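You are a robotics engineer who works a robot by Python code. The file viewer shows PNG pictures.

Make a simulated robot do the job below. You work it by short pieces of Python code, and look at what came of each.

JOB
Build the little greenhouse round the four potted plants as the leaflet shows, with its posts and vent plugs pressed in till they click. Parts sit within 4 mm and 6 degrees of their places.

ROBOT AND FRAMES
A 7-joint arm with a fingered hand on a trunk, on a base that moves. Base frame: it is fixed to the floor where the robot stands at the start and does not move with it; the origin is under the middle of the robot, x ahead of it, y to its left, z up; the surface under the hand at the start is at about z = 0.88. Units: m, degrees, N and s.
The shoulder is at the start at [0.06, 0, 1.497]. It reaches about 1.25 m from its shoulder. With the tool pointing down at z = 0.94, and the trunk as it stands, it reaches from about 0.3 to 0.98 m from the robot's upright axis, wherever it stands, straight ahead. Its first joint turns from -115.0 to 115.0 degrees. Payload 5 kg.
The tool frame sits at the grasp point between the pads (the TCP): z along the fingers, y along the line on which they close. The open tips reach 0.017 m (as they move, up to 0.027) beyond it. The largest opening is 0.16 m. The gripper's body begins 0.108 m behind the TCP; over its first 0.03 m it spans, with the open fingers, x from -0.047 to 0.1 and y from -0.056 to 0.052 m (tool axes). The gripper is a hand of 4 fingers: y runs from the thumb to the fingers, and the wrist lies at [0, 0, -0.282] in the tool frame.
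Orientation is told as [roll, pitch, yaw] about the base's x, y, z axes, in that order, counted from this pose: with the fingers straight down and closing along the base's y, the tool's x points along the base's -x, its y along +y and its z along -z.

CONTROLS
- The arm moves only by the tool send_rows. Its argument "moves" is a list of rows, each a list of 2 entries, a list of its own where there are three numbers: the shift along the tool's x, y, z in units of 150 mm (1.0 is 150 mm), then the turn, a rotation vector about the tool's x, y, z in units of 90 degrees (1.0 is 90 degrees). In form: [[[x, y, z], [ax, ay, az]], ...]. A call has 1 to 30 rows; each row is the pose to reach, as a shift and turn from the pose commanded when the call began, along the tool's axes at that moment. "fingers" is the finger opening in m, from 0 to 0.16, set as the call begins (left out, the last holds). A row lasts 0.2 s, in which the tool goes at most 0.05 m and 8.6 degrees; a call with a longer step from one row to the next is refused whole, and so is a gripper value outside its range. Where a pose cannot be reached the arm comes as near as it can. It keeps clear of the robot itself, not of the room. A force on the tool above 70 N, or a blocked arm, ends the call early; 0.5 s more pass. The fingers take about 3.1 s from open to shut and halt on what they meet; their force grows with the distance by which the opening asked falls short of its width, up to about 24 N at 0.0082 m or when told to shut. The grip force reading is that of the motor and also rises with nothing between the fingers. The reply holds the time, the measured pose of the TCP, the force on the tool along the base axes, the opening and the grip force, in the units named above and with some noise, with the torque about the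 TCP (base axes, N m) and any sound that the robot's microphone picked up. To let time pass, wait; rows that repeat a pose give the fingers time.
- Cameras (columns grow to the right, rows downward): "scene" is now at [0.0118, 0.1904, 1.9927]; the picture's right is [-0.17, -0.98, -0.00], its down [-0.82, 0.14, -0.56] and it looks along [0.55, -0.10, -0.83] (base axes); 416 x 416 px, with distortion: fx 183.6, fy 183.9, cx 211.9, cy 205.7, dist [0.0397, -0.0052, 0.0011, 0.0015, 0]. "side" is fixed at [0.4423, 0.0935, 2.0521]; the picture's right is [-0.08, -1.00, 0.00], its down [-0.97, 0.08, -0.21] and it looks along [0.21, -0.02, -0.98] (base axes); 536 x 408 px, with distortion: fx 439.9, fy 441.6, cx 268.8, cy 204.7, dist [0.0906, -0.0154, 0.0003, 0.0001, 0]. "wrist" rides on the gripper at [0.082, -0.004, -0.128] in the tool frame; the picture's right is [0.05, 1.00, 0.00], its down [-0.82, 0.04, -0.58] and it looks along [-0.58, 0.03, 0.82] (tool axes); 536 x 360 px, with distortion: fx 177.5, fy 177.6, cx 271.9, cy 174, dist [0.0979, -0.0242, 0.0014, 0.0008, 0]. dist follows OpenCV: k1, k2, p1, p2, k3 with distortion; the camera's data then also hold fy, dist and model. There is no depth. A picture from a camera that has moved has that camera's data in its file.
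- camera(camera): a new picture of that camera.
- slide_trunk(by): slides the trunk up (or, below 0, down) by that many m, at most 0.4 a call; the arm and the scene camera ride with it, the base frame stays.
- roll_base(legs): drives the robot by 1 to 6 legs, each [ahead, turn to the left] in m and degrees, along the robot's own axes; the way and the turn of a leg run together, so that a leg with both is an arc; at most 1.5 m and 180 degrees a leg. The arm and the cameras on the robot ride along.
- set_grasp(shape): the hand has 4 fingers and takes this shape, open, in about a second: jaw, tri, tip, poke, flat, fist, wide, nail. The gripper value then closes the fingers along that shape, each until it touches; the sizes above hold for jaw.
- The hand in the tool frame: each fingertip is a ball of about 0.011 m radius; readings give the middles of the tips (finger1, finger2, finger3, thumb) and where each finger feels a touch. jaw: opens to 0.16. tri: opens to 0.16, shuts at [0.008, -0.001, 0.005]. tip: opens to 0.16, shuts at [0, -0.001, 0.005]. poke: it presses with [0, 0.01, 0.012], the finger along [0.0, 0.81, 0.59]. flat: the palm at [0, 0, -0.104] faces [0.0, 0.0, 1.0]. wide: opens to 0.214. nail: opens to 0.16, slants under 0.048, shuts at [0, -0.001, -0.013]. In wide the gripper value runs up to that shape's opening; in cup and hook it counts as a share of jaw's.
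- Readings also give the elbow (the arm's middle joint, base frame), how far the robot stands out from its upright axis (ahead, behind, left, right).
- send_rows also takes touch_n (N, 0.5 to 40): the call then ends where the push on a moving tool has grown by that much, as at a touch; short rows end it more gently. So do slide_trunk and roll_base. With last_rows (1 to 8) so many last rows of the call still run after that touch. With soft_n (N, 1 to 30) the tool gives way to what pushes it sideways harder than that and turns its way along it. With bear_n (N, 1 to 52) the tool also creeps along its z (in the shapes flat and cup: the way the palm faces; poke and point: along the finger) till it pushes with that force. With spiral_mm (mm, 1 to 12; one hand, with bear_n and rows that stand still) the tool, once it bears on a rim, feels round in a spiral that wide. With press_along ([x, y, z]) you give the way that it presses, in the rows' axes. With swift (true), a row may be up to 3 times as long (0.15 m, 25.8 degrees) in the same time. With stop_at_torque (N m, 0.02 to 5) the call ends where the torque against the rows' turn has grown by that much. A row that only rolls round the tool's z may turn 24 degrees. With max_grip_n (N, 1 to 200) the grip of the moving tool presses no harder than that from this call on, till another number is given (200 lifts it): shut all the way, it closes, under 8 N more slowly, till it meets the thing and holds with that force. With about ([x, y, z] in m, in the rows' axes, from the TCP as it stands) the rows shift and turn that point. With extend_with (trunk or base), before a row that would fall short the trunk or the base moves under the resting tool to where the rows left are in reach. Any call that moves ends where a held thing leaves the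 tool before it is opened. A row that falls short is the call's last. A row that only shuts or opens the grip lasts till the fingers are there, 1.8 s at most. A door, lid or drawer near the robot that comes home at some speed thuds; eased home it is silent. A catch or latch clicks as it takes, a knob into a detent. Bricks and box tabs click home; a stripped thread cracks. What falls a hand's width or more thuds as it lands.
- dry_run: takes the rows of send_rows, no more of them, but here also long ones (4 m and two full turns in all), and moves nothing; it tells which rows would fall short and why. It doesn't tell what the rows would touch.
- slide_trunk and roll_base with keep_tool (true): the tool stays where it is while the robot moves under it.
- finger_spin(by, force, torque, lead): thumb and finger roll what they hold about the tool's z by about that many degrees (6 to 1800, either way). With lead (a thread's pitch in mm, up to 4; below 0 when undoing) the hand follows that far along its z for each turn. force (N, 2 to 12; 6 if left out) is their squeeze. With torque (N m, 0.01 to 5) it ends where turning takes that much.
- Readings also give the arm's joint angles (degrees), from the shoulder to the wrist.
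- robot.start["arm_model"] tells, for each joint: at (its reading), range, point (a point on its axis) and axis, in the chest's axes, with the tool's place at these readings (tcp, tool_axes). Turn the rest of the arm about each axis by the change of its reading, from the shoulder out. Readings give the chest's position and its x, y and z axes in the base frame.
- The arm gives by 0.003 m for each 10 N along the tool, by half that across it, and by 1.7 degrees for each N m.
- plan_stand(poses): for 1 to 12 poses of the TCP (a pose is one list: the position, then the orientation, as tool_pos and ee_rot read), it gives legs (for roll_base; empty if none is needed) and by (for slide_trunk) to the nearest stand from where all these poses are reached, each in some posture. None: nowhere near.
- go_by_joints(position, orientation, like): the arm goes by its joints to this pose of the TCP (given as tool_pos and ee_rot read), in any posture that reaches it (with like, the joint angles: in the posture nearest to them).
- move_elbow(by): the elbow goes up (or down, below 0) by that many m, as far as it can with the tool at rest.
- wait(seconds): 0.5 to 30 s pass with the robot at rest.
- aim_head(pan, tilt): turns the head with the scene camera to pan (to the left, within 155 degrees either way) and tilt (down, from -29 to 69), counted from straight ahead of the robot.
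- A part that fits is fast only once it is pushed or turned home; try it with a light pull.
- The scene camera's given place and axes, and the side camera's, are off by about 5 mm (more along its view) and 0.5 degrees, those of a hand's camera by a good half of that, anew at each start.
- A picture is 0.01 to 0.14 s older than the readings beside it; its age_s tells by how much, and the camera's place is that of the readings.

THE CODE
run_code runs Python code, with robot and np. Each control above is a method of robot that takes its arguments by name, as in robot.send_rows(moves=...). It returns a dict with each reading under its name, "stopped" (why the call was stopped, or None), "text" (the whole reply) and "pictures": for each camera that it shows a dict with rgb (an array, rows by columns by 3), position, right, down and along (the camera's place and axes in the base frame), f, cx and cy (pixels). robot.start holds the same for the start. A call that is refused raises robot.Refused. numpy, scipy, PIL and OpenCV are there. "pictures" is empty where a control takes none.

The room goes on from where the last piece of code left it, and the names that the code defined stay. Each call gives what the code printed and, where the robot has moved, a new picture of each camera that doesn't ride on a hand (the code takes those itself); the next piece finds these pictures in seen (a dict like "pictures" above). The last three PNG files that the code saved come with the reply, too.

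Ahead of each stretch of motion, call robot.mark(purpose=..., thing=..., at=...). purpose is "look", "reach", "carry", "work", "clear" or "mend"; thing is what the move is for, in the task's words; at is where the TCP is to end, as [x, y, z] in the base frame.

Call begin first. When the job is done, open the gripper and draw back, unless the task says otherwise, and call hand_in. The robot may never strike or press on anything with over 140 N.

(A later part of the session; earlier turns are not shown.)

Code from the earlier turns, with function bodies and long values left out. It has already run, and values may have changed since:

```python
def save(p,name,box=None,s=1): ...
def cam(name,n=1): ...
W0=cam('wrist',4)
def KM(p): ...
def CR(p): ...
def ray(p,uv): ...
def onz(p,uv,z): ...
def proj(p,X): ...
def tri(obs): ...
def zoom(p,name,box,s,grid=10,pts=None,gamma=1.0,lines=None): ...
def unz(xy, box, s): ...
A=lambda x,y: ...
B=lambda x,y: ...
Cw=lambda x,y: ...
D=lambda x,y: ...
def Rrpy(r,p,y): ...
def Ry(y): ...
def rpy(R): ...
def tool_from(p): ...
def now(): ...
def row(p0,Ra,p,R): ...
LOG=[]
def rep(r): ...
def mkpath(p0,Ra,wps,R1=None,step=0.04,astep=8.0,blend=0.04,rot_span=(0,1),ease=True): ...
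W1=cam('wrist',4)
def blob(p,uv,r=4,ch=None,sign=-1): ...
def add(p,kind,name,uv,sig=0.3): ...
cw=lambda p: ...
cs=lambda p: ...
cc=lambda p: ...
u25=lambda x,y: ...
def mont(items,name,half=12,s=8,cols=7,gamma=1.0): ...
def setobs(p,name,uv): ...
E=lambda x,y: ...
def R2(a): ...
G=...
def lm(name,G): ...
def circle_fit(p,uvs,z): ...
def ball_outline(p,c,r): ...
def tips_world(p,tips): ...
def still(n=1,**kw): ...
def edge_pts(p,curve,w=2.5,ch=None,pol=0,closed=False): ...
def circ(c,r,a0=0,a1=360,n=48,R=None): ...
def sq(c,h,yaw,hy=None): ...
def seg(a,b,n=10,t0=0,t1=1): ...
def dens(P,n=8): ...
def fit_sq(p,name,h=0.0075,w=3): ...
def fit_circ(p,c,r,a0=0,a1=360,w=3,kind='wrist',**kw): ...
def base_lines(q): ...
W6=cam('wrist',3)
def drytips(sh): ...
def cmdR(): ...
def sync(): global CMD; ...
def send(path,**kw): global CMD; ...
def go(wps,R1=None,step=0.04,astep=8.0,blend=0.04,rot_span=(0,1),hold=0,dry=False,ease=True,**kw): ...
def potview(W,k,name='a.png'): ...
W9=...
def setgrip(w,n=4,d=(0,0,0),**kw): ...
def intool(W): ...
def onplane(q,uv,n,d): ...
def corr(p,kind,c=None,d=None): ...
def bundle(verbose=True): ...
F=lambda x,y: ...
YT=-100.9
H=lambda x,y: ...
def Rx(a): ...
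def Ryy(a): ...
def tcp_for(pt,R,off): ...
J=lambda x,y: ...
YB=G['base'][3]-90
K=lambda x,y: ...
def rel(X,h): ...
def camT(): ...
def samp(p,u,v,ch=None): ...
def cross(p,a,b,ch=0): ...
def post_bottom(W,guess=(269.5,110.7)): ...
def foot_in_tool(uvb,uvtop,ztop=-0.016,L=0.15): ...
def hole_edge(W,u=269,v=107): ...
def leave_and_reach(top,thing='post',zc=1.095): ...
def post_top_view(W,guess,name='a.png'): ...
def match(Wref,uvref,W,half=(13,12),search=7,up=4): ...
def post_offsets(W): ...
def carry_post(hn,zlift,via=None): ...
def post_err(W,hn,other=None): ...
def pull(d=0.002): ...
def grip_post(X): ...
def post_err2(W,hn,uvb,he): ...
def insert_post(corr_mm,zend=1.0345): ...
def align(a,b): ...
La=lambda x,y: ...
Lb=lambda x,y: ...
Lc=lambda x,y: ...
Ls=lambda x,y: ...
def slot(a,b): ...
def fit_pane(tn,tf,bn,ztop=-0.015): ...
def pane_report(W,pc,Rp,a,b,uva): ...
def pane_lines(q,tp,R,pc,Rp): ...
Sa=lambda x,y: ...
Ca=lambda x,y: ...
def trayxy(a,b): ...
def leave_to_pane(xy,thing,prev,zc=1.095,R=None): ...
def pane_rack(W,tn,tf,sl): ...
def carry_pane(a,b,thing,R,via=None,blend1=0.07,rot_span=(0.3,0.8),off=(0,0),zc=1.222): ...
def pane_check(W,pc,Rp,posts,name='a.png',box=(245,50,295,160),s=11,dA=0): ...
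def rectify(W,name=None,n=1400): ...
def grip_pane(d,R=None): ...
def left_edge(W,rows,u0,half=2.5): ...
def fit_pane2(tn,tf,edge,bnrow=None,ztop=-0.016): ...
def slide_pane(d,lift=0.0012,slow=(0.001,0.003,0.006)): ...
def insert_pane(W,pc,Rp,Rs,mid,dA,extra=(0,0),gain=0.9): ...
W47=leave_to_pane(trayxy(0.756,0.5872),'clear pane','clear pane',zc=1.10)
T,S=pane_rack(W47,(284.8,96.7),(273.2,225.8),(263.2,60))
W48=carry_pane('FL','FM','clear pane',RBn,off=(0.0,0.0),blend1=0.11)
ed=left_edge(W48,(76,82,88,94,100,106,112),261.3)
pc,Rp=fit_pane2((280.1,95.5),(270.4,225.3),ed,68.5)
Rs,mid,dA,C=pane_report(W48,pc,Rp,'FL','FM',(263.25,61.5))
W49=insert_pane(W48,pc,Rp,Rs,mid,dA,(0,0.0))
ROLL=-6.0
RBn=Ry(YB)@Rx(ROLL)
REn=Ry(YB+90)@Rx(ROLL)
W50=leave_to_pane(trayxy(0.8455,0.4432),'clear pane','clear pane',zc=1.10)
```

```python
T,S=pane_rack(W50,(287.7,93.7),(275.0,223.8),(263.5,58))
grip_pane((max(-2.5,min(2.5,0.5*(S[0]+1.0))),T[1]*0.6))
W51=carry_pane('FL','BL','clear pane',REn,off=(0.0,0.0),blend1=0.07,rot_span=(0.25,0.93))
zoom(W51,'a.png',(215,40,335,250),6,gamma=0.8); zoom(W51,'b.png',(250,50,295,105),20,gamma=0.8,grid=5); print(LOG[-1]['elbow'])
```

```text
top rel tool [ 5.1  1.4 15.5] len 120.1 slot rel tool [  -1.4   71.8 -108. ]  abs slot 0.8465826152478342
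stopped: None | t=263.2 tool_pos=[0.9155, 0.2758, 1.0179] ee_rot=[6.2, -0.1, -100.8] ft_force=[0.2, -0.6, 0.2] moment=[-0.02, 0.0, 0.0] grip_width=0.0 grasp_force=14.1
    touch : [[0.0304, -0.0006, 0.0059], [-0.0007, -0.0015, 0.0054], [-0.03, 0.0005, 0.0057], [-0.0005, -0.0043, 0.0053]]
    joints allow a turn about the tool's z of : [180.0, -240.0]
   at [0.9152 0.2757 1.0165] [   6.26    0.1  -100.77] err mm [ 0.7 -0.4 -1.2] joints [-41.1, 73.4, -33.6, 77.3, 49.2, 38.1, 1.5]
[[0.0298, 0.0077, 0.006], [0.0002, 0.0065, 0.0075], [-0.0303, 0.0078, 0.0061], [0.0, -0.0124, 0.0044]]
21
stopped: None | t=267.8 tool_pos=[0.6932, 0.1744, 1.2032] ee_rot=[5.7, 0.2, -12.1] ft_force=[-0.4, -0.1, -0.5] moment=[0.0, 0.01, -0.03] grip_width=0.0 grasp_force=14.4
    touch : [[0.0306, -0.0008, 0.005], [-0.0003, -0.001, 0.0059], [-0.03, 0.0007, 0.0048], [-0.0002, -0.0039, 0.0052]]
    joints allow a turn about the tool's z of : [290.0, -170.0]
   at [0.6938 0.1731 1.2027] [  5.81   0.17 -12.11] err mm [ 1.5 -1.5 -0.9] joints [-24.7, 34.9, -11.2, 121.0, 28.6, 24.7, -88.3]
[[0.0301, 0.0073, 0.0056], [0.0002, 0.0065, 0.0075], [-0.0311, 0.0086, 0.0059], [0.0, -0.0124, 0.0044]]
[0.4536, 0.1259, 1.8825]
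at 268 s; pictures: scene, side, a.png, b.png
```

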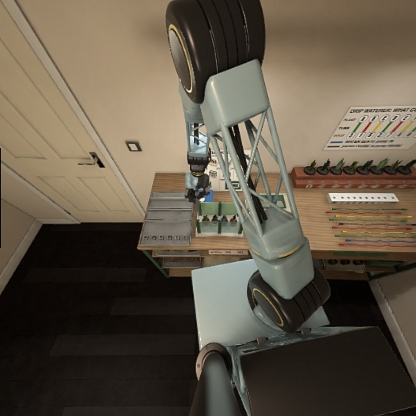

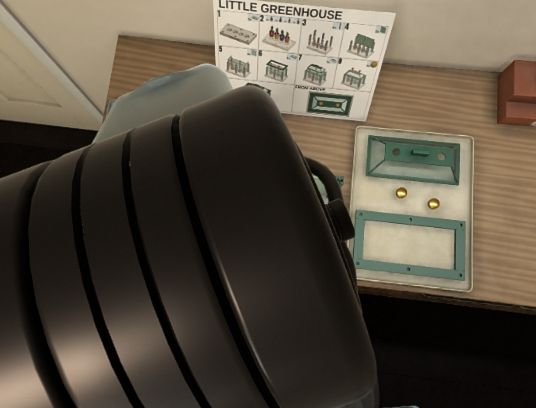

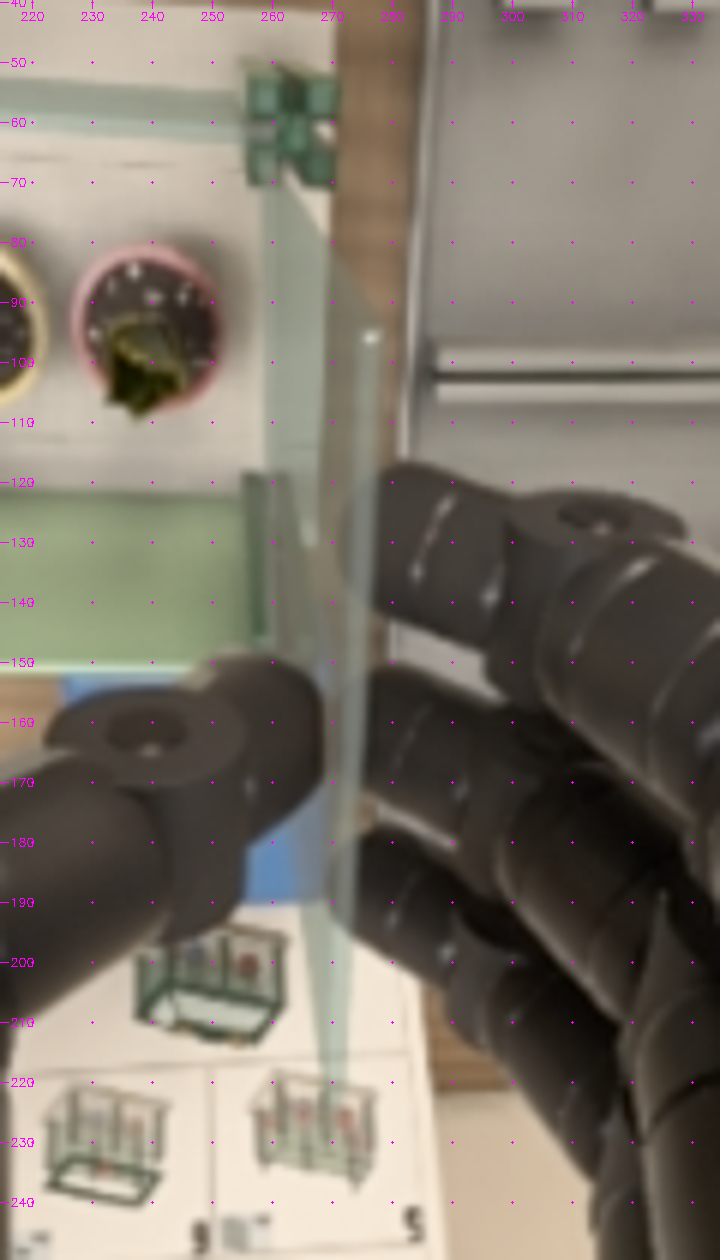

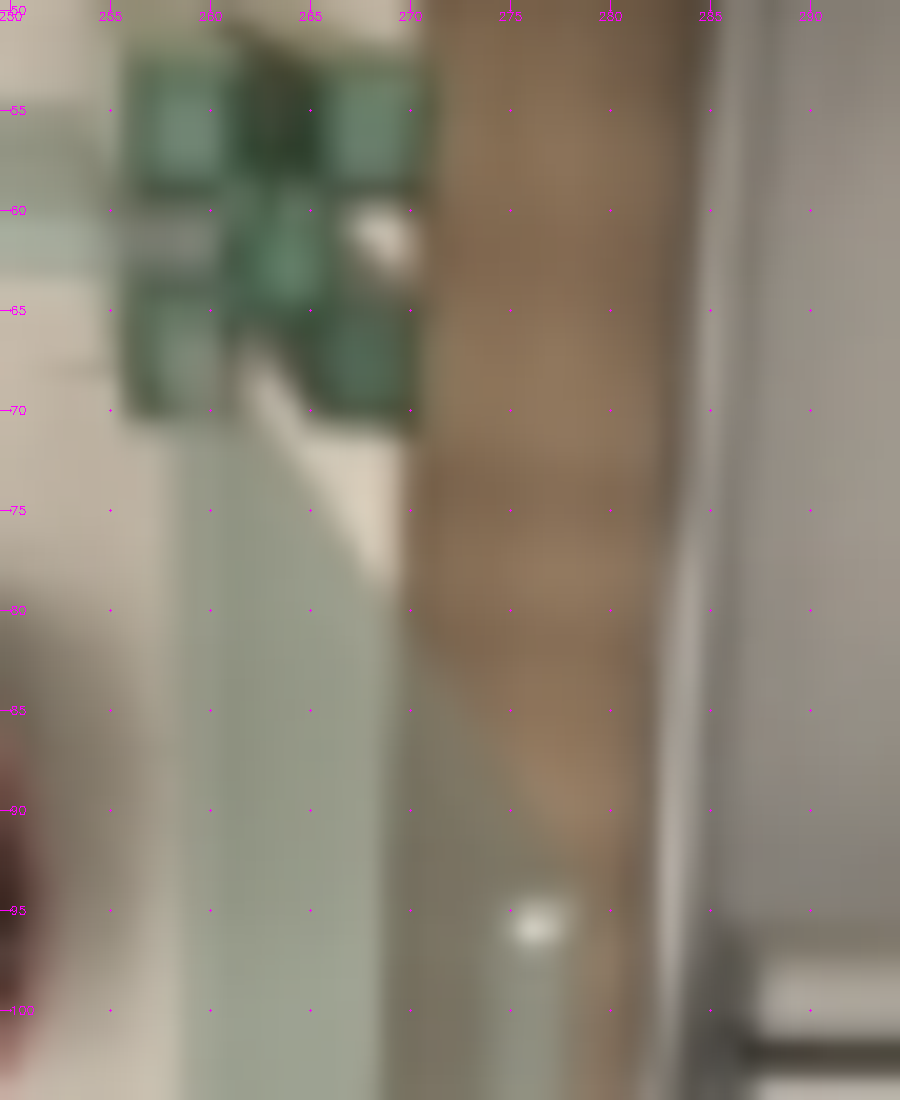

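```python
ed=left_edge(W51,(73,76,100,104,108,112,115),258.4,2.0); print(ed[:,0])
pc,Rp=fit_pane2((276.2,94.5),(269.9,224.7),ed)
Rs,mid,dA,C=pane_report(W51,pc,Rp,'FL','BL',(263.3,61.6))
pane_check(W51,pc,Rp,('FL','BL'),'a.png',dA=dA)
pane_check(W51,pc,Rp,(),'b.png',box=(255,195,285,235),s=18)
```

```text
[258.0667 258.1    258.7    258.5333 258.5    258.6333 258.6667]
pane in tool: top centre mm [  0.6   0.7 -15.6] rot deg [ 7.25  0.01 -0.95] res [-0.1 -0.1  0.1  0.2  0.3  0.3 -0.6 -0.1  0.1 -0.1 -0.1  0.4  0.1]
{'bn': array([ 59.4,  -5.9, -16.8]), 'bf': array([-61.1,  -4.5, -16.5]), 'tn': array([  59.1,   -2.2, -164.7]), 'tf': array([ -61.4,   -0.8, -164.4])} near post seen off by [-0.6 -0.1  0. ]
pane rot vs slot [ 1.44  0.14 -0.66]
at 268 s; pictures: a.png, b.png
```

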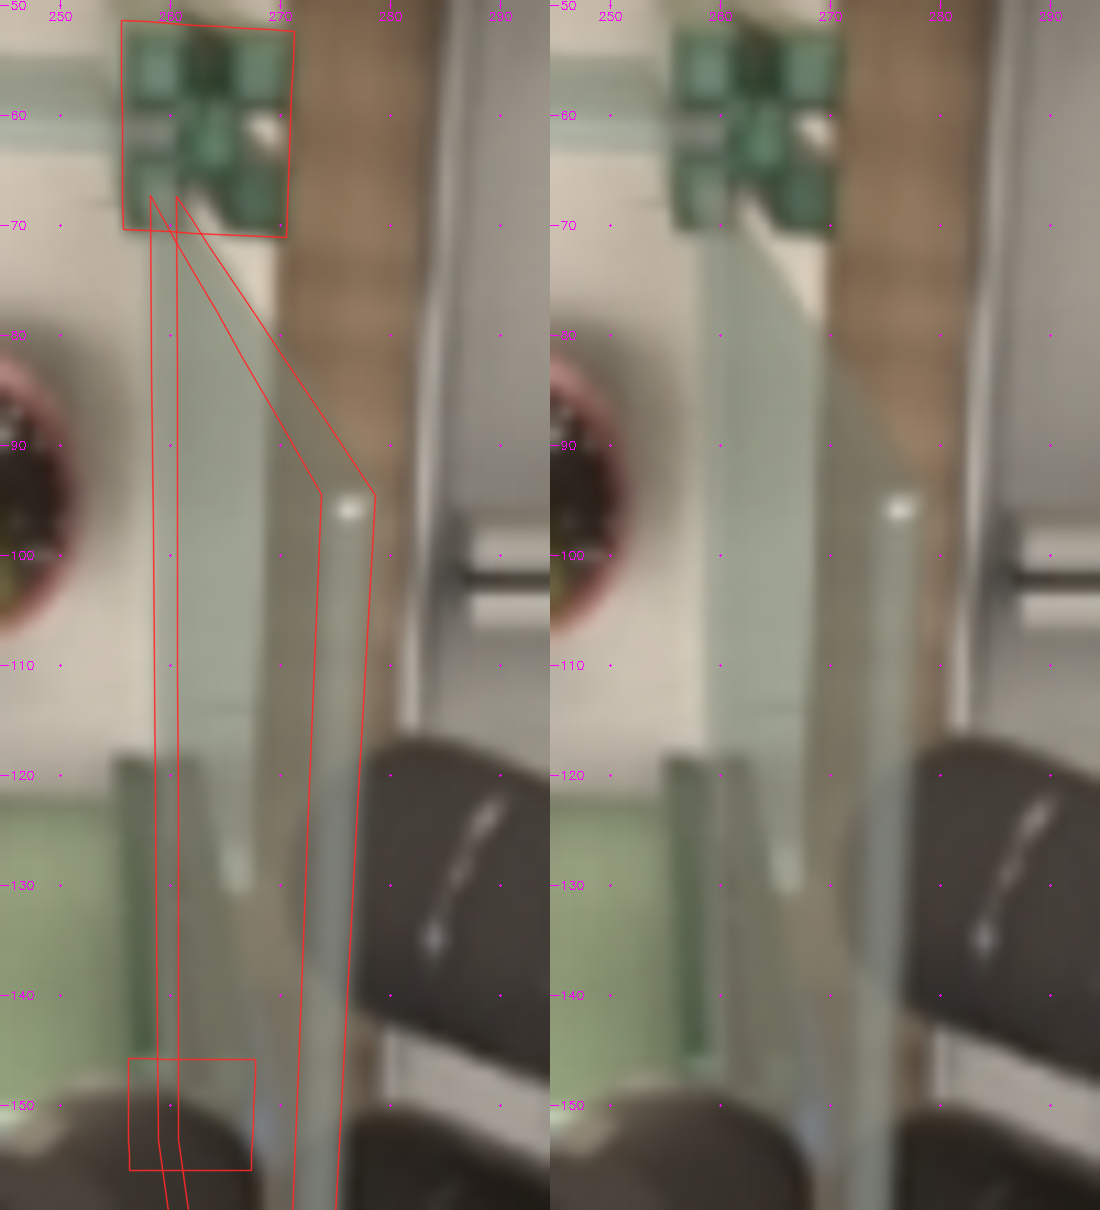

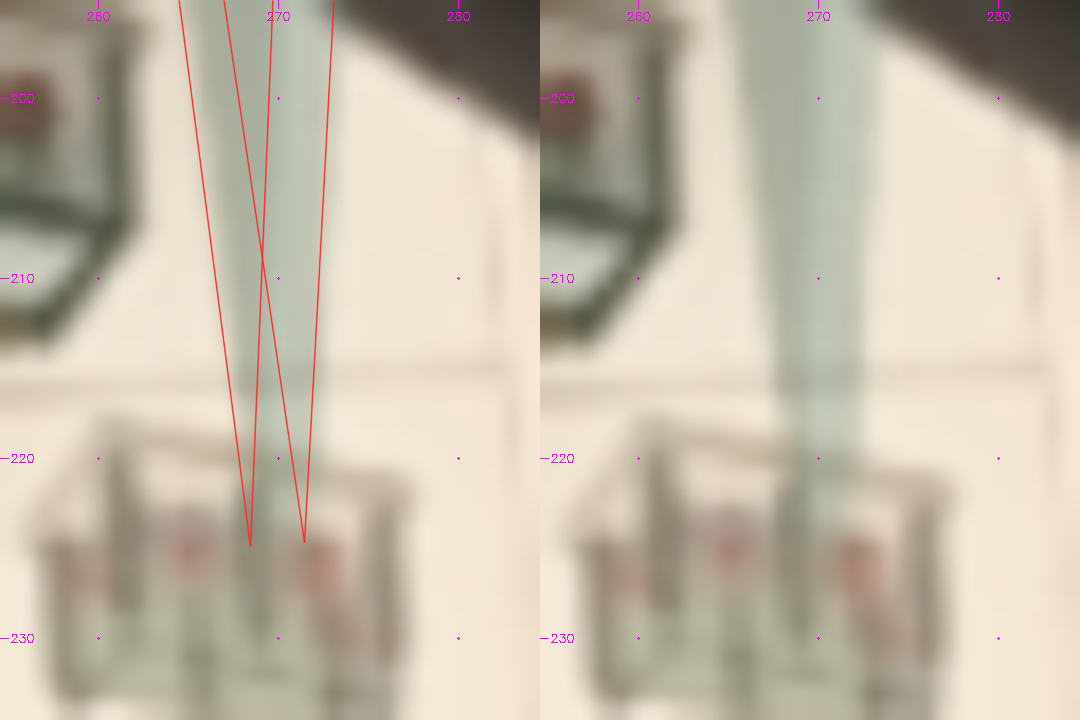

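```python
pc,Rp=fit_pane2((276.2,94.5),(270.4,224.7),ed)
Rs,mid,dA,C=pane_report(W51,pc,Rp,'FL','BL',(263.3,61.6))
W52=insert_pane(W51,pc,Rp,Rs,mid,dA,(0,0.0),gain=0.92)
zoom(W52,'a.png',(215,40,335,250),6,gamma=0.8)
```

```text
pane in tool: top centre mm [  0.6   1.  -15.6] rot deg [ 7.31  0.01 -1.17] res [-0.  -0.1  0.   0.2  0.1  0.1 -0.5  0.   0.2  0.   0.   0.4  0.1]
{'bn': array([ 59.4,  -6.1, -16.8]), 'bf': array([-61.1,  -4.2, -16.5]), 'tn': array([  59.1,   -2.2, -164.7]), 'tf': array([ -61.4,   -0.3, -164.4])} near post seen off by [-0.6 -0.1  0. ]
pane rot vs slot [ 1.5   0.13 -0.88]
bottom err mm [ -0.2  -5.1 -16.6] shift [-0.2  1.3  0.1] [  7.5   -0.12 -12.7 ]
stopped: stopped in row 26: the force on the tool changed by as much as was asked; the commanded pose now lies on the row's line, as far along as the tool got | t=276.8 tool_pos=[0.6924, 0.1763, 1.0372] ee_rot=[7.4, -0.3, -12.6] ft_force=[0.5, 0.3, 2.4] moment=[0.01, 0.0, -0.01] grip_width=0.0 grasp_force=13.4
    touch : [[0.03, -0.0008, 0.0051], [-0.0002, -0.0011, 0.0061], [-0.0293, 0.0, 0.0045], [0.0007, -0.0033, 0.0045]]
    joints allow a turn about the tool's z of : [300.0, -180.0]
    stopped in row 26 : the force on the tool changed by as much as was asked; the commanded pose now lies on the row's line, as far along as the tool got
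   sync cmd [0.6923 0.1757 1.0373] [  7.49  -0.11 -12.7 ]  meas-cmd mm [ 2.4 -1.5 -0.5] [-0.21 -0.16  0.06]
   at [0.6947 0.1742 1.0368] [  7.28  -0.27 -12.64] err mm [ 2.4 -1.5 -0.5] joints [-12.2, 53.1, 3.0, 117.4, 33.7, 7.1, -96.6]
[[0.0303, 0.0082, 0.0067], [0.0002, 0.0065, 0.0075], [-0.0302, 0.0083, 0.0067], [0.0, -0.0124, 0.0044]]
at 277 s; pictures: scene, side, a.png
```

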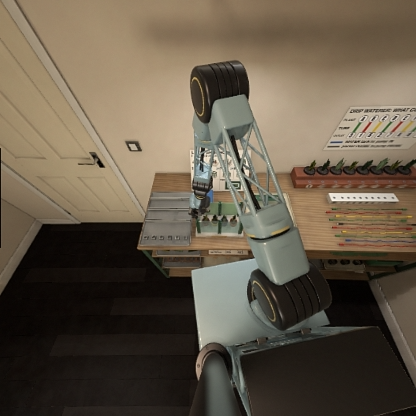

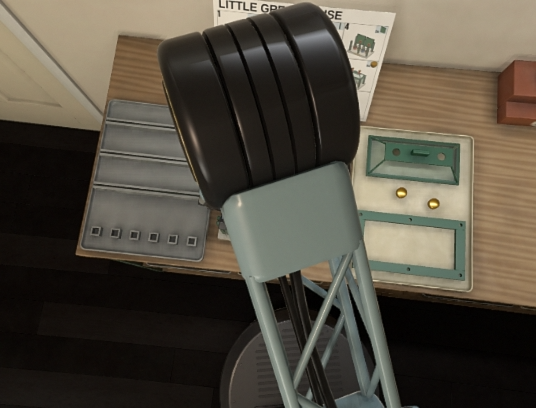

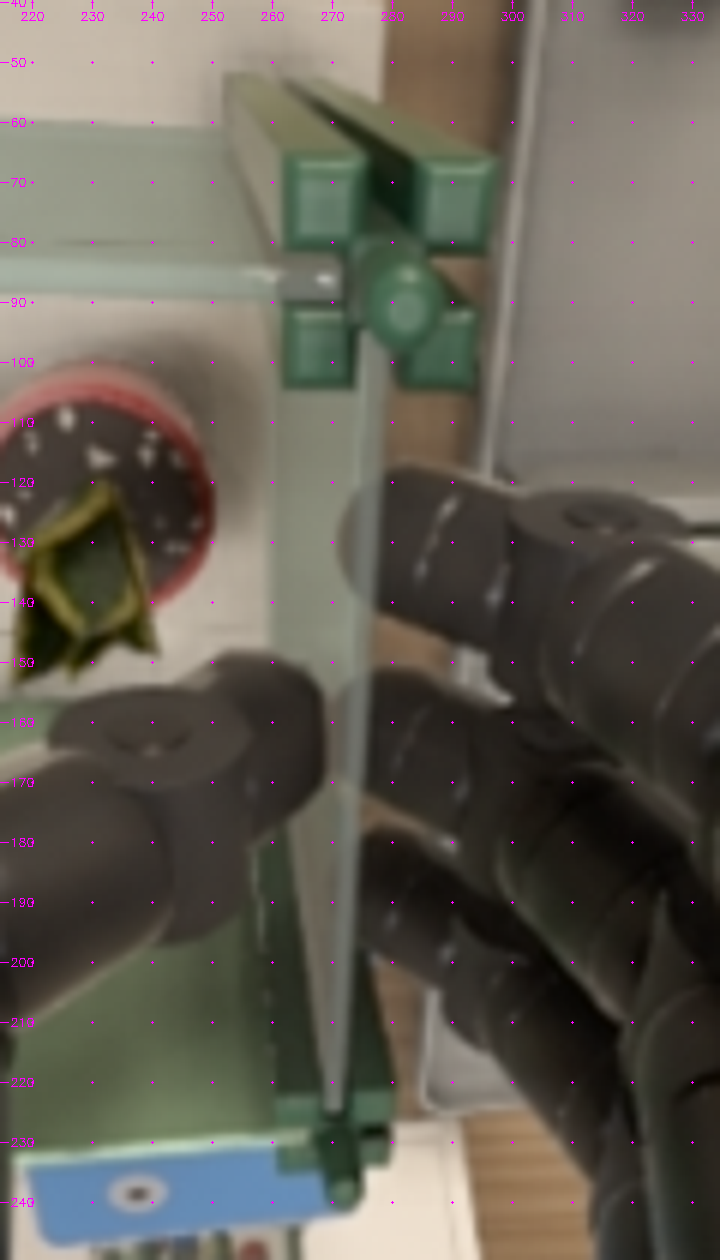

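```python
zoom(W9,'a.png',(110,50,290,270),6,gamma=0.9)
zoom(W6,'b.png',(100,0,300,215),6,gamma=0.9)
zoom(W1,'c.png',(235,0,445,160),6.5,gamma=0.9)
```

```text
at 277 s; pictures: a.png, b.png, c.png
```

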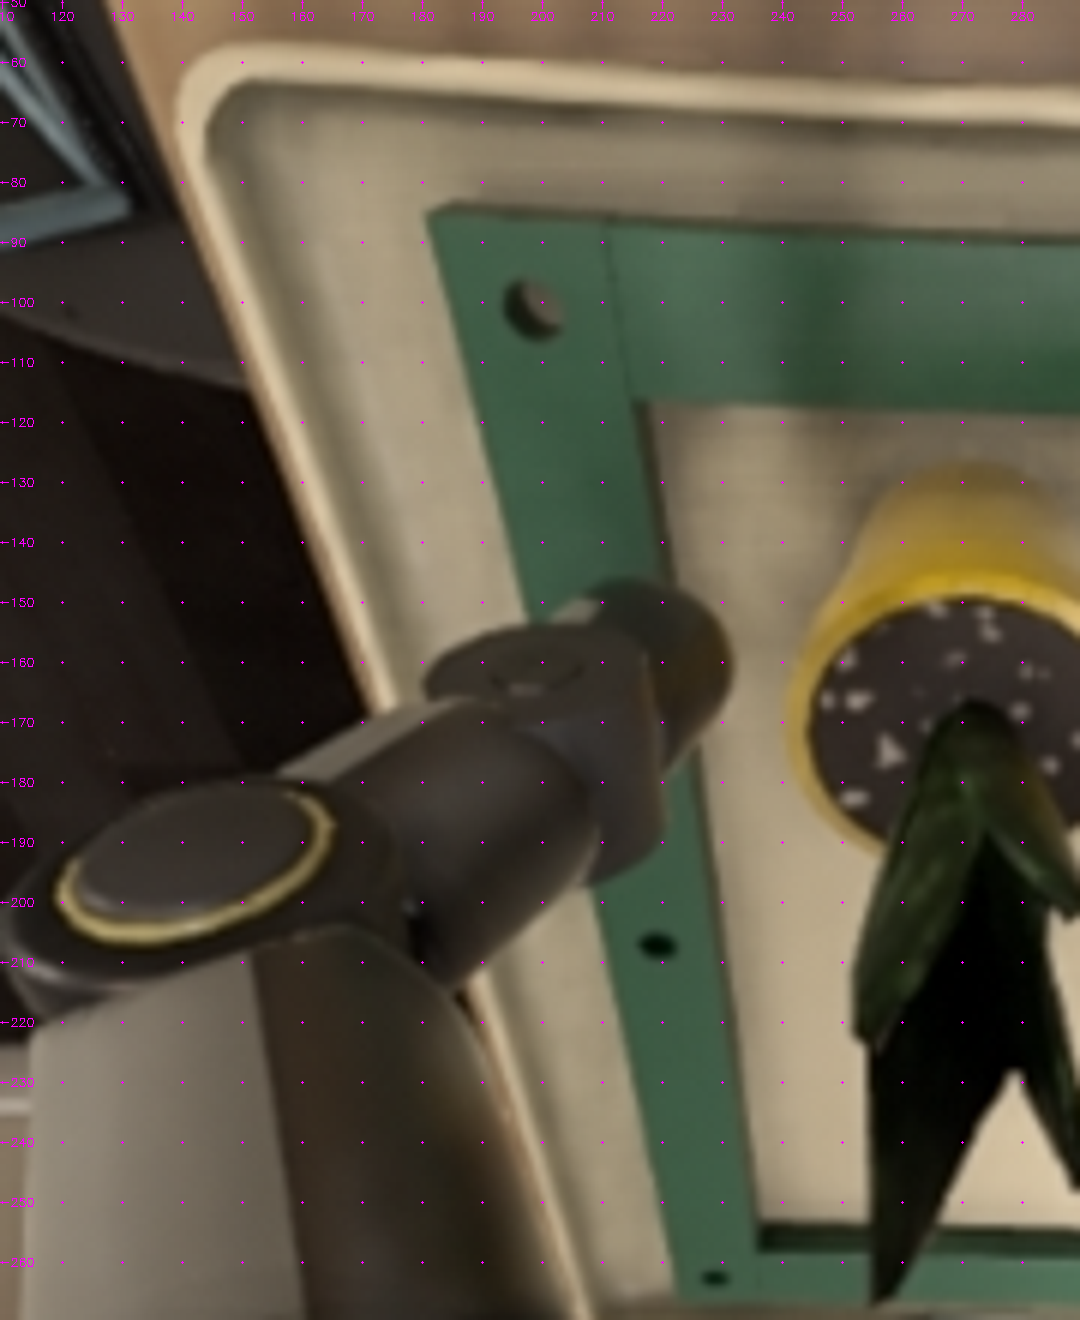

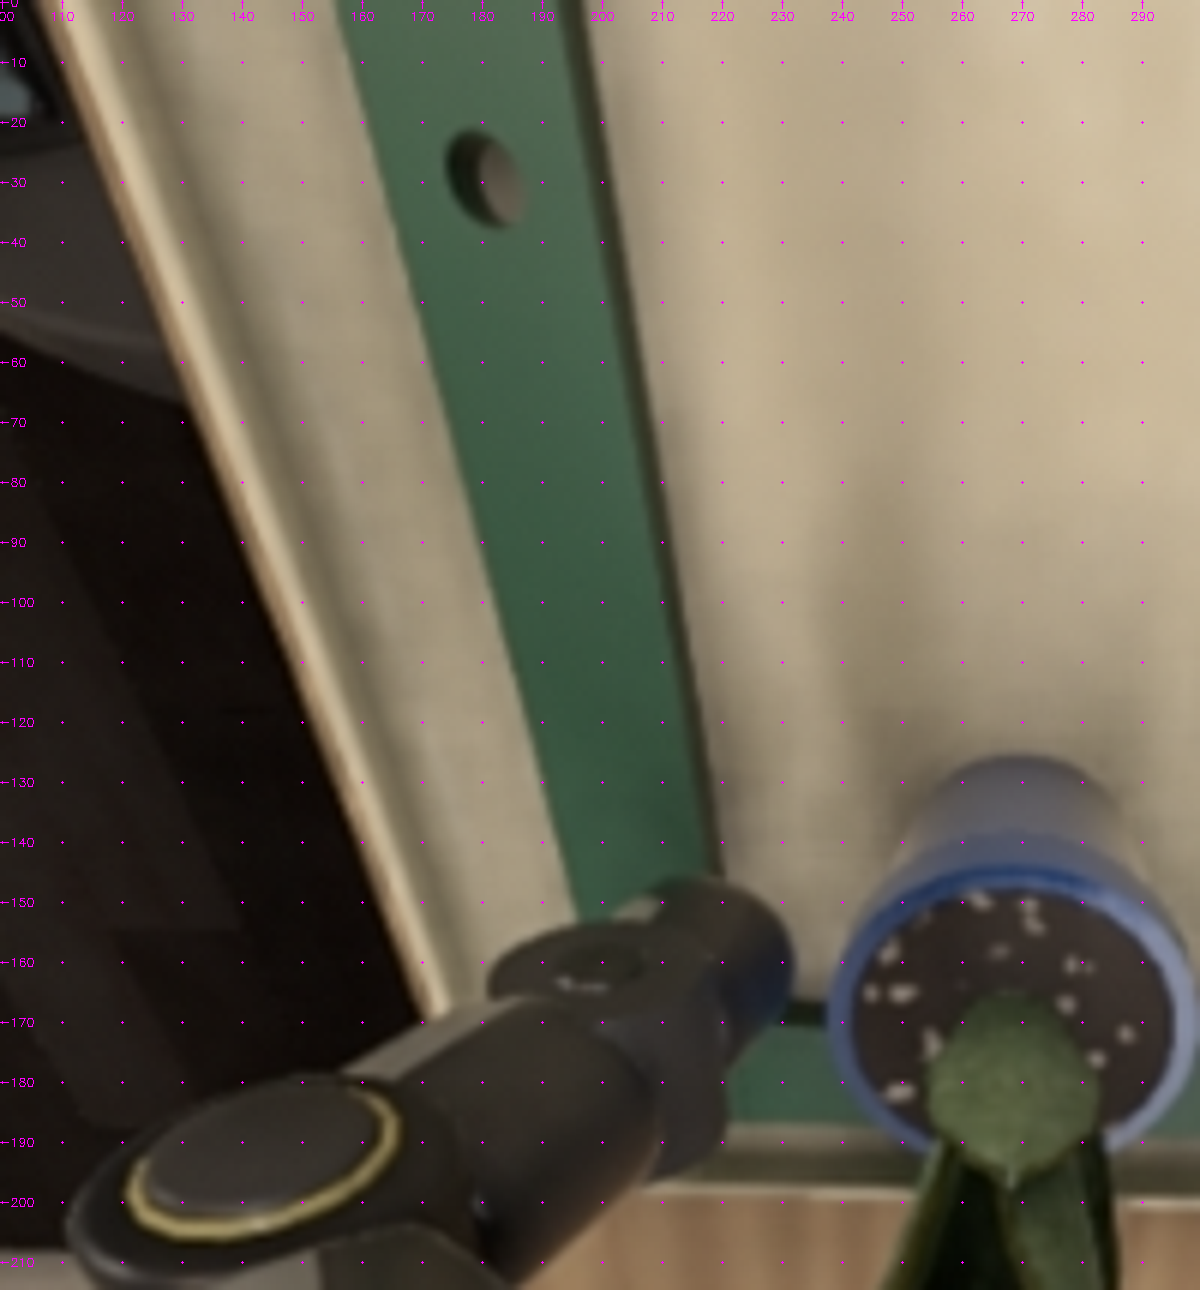

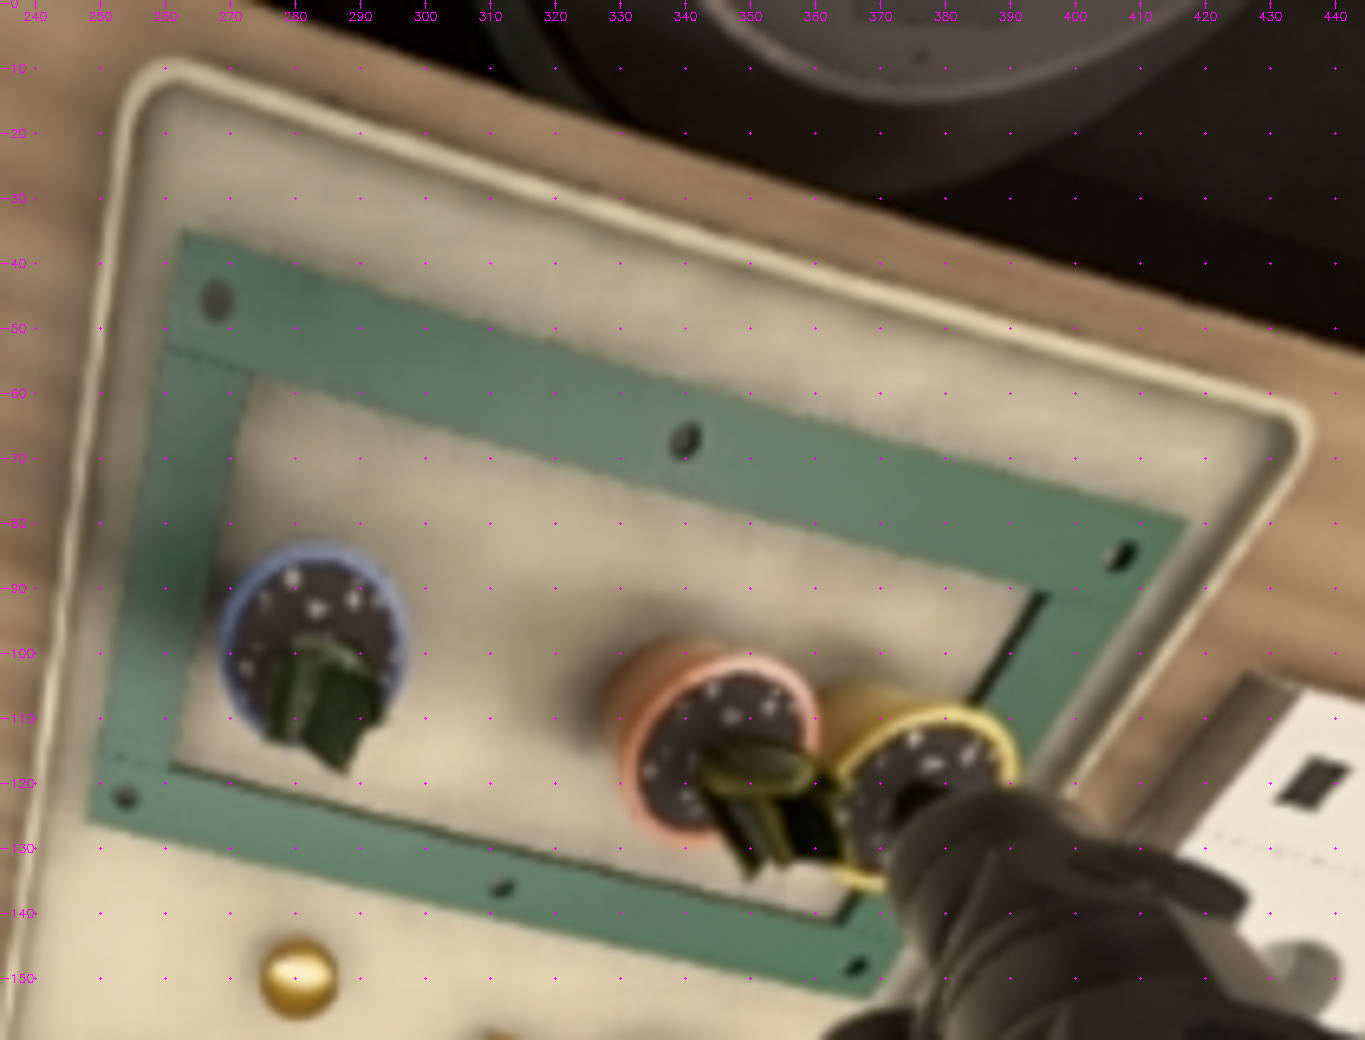

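```python
Fa=lambda x,y:unz((x,y),(110,50),6); Fb=lambda x,y:unz((x,y),(100,0),6); Fc=lambda x,y:unz((x,y),(235,0),6.5)
fr=G['frame']; RF=R2(fr[3]); relf=lambda X:((np.array(X)-fr[:3])@RF*1e3).round(1)
q=cw(W9)
print('outer corner top',relf(onz(q,Fa(427,215),fr[2])),'inner corner top',relf(onz(q,Fa(635,402),fr[2])))
for t in (0.006,0.008,0.010):
    print(t,'outer corner bottom',relf(onz(q,Fa(455,203),fr[2]-t)),'far inner top',relf(onz(q,Fa(800,1252),fr[2])),'far inner bottom',relf(onz(q,Fa(800,1222),fr[2]-t)))
q6=cw(W6)
for t in (0.006,0.008,0.010): print(t,relf(onz(q6,Fb(603,250),fr[2])),relf(onz(q6,Fb(621,250),fr[2]-t)))
print('hole',relf(onz(q6,Fb(446,170),fr[2])),relf(onz(q6,Fb(526,190),fr[2])),relf(onz(q6,Fb(470,129),fr[2])),relf(onz(q6,Fb(502,229),fr[2])))
for z in (0.89,0.894,0.898):
    print(z,'rim inner W6',relf(onz(q6,Fb(190,250),z)),'outer',relf(onz(q6,Fb(155,250),z)),'W1 inner/outer',relf(onz(cw(W1),Fc(700,252),z)),relf(onz(cw(W1),Fc(700,226),z)),'W0',relf(onz(cw(W0),Cw(700,160),z)))
print('frame front edge W6',relf(onz(q6,Fb(403,250),fr[2])))
```

```text
outer corner top [-76.7 141.3   0. ] inner corner top [-52.7 117.5   0. ]
0.006 outer corner bottom [-75.1 142.   -6. ] far inner top [ -40.9 -118.     0. ] far inner bottom [ -41.5 -113.8   -6. ]
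0.008 outer corner bottom [-75.9 141.7  -8. ] far inner top [ -40.9 -118.     0. ] far inner bottom [ -42.  -117.1   -8. ]
0.01 outer corner bottom [-76.7 141.3 -10. ] far inner top [ -40.9 -118.     0. ] far inner bottom [ -42.4 -120.4  -10. ]
0.006 [-52.7  -6.5   0. ] [-52.4  -6.4  -6. ]
0.008 [-52.7  -6.5   0. ] [-53.   -6.4  -8. ]
0.01 [-52.7  -6.5   0. ] [-53.6  -6.5 -10. ]
hole [-69.   -0.4   0. ] [-60.4  -1.6   0. ] [-65.2   3.3   0. ] [-64.1  -5.3   0. ]
0.89 rim inner W6 [-103.5   -9.8   -3.9] outer [-107.7  -10.1   -3.9] W1 inner/outer [-101.8  -14.2   -3.9] [-106.3  -16.6   -3.9] W0 [-103.8  -36.3   -3.9]
0.894 rim inner W6 [-101.1   -9.7    0.1] outer [-105.1   -9.9    0.1] W1 inner/outer [-101.4  -15.3    0.1] [-105.9  -17.7    0.1] W0 [-104.4  -37.4    0.1]
0.898 rim inner W6 [-98.6  -9.5   4.1] outer [-102.6   -9.8    4.1] W1 inner/outer [-101.1  -16.5    4.1] [-105.5  -18.8    4.1] W0 [-105.1  -38.5    4.1]
frame front edge W6 [-76.3  -8.    0. ]
at 277 s; pictures: none, as the robot has not moved
```

```python
import inspect
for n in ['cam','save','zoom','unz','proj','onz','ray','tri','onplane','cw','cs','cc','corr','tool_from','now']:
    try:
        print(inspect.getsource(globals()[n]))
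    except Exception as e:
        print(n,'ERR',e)
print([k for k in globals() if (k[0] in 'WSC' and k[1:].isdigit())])
print(LOG[-1])
print(YB,YT)
S=cam('side',4)
save(S,'a.png') if False else None
```

```text
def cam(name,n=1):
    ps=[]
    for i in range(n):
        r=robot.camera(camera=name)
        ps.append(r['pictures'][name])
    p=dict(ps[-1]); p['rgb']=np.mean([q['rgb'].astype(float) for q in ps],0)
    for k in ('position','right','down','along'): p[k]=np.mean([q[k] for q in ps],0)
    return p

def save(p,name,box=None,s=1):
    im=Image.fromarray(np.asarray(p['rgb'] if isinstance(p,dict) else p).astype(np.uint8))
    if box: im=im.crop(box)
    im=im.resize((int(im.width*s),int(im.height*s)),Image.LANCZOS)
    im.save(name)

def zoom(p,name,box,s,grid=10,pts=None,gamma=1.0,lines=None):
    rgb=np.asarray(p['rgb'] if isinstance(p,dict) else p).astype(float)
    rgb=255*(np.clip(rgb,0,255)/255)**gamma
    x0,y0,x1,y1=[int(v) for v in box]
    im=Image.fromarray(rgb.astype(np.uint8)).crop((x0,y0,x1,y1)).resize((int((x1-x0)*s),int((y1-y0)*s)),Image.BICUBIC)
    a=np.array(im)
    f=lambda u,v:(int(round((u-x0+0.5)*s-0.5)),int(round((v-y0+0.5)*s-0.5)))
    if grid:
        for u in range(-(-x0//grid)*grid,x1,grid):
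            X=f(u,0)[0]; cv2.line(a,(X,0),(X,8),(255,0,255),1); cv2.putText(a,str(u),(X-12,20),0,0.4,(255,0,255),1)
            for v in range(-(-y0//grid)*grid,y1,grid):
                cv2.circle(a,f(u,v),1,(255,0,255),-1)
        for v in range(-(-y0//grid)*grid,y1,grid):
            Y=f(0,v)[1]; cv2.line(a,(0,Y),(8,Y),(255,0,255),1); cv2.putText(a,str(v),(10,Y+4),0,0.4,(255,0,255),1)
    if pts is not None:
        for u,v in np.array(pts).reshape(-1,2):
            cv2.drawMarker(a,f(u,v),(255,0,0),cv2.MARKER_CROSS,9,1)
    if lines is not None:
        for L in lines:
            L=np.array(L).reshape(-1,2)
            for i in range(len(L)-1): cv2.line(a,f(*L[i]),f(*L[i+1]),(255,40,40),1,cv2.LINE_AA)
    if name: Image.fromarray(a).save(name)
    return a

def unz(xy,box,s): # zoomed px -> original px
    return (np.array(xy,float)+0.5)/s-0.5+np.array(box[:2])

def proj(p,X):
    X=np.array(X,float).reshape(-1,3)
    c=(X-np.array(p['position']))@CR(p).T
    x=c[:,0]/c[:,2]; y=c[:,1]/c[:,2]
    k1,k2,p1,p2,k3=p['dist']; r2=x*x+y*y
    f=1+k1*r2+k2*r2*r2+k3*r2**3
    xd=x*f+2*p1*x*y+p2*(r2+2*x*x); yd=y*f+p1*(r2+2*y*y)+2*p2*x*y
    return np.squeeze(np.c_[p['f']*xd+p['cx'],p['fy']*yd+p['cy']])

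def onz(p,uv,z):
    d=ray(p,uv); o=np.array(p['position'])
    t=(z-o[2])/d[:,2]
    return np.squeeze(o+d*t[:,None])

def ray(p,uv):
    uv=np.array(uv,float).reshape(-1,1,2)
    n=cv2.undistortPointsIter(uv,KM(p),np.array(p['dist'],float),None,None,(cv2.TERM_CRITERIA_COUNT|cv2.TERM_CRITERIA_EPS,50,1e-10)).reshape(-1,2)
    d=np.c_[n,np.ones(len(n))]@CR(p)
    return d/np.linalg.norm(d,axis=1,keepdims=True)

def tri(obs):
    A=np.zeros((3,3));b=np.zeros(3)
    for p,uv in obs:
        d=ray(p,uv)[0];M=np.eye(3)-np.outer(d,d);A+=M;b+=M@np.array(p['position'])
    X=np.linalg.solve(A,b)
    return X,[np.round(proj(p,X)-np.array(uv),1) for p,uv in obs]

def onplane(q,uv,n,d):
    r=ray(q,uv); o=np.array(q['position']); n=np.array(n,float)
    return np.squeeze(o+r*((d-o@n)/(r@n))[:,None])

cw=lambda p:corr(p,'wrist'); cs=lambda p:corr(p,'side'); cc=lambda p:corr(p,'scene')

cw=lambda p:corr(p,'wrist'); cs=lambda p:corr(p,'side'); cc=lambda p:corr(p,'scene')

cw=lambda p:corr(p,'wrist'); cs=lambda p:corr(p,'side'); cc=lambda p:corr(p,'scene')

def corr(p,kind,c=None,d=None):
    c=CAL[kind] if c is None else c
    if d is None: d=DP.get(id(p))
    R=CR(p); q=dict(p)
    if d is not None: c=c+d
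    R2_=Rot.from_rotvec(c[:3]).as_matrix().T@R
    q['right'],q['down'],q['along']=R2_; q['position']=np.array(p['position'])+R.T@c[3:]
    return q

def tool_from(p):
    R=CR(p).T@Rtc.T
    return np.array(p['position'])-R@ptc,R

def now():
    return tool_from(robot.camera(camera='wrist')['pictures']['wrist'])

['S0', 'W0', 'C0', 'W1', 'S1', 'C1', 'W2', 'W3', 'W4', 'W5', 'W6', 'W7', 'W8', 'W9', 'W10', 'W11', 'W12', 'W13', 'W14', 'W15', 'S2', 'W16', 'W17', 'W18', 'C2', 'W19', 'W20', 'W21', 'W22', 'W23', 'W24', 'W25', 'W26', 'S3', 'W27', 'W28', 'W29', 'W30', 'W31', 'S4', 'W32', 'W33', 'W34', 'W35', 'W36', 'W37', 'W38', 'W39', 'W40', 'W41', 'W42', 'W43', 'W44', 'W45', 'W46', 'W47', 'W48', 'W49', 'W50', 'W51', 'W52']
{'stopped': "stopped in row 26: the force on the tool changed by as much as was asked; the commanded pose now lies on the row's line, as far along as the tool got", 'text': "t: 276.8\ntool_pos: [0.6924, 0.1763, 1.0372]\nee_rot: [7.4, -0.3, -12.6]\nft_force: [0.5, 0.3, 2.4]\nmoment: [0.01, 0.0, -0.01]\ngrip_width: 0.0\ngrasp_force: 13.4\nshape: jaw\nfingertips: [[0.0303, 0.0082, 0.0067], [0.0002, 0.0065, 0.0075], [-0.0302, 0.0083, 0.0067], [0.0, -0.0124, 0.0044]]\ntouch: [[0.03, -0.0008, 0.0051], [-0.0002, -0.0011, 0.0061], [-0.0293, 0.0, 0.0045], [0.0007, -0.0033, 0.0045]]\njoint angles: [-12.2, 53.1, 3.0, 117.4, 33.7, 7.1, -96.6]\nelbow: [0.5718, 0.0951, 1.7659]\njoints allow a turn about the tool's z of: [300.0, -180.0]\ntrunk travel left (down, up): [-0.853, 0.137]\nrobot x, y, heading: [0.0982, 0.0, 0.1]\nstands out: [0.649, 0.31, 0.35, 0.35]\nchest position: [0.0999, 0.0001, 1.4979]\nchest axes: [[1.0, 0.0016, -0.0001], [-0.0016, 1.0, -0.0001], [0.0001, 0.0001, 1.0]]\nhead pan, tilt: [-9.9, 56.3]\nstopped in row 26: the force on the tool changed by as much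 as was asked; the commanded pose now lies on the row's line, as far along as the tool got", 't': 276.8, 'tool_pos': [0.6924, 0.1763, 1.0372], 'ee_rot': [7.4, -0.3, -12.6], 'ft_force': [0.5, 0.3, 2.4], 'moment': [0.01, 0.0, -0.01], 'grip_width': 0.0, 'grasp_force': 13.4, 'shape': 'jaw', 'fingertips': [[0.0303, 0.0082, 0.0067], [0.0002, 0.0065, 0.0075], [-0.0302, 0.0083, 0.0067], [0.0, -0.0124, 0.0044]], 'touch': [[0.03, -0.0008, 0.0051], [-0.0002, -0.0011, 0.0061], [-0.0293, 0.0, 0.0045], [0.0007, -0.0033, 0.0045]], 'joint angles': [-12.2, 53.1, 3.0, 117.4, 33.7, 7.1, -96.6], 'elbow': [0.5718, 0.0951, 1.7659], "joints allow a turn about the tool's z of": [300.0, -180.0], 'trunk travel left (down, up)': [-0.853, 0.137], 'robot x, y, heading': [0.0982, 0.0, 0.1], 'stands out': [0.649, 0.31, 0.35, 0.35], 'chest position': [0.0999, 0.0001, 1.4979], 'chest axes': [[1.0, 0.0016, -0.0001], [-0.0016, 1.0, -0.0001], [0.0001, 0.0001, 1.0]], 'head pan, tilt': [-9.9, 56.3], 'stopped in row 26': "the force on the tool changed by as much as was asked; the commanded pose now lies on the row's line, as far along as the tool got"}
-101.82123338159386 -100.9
at 277 s; pictures: none, as the robot has not moved
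```

```python
S5=cam('side',6); C5=cam('scene',6)
save(S5,'a.png',None,2.2)
save(C5,'b.png',None,2.5)
save(W1,'c.png',None,2.2)
for n in ['W0','W1','W2','W6','W9','W12']:
    p,R=tool_from(globals()[n]); print(n,p,rpy(R))
```

```text
W0 [ 0.4525 -0.3896  1.1349] [0. 0. 0.]
W1 [ 0.5503 -0.3898  1.135 ] [-0.0402  0.0498 -0.0722]
W2 [ 0.5638 -0.2544  1.029 ] [   0.2067    0.1437 -101.5391]
W6 [ 0.5429 -0.3735  0.9274] [  -0.1579   -0.1916 -101.811 ]
W9 [ 0.5745 -0.199   0.9284] [   0.1846   -0.0015 -101.7953]
W12 [ 0.7064 -0.2187  0.9738] [   0.1343   -0.016  -101.8339]
at 277 s; pictures: a.png, b.png, c.png
```

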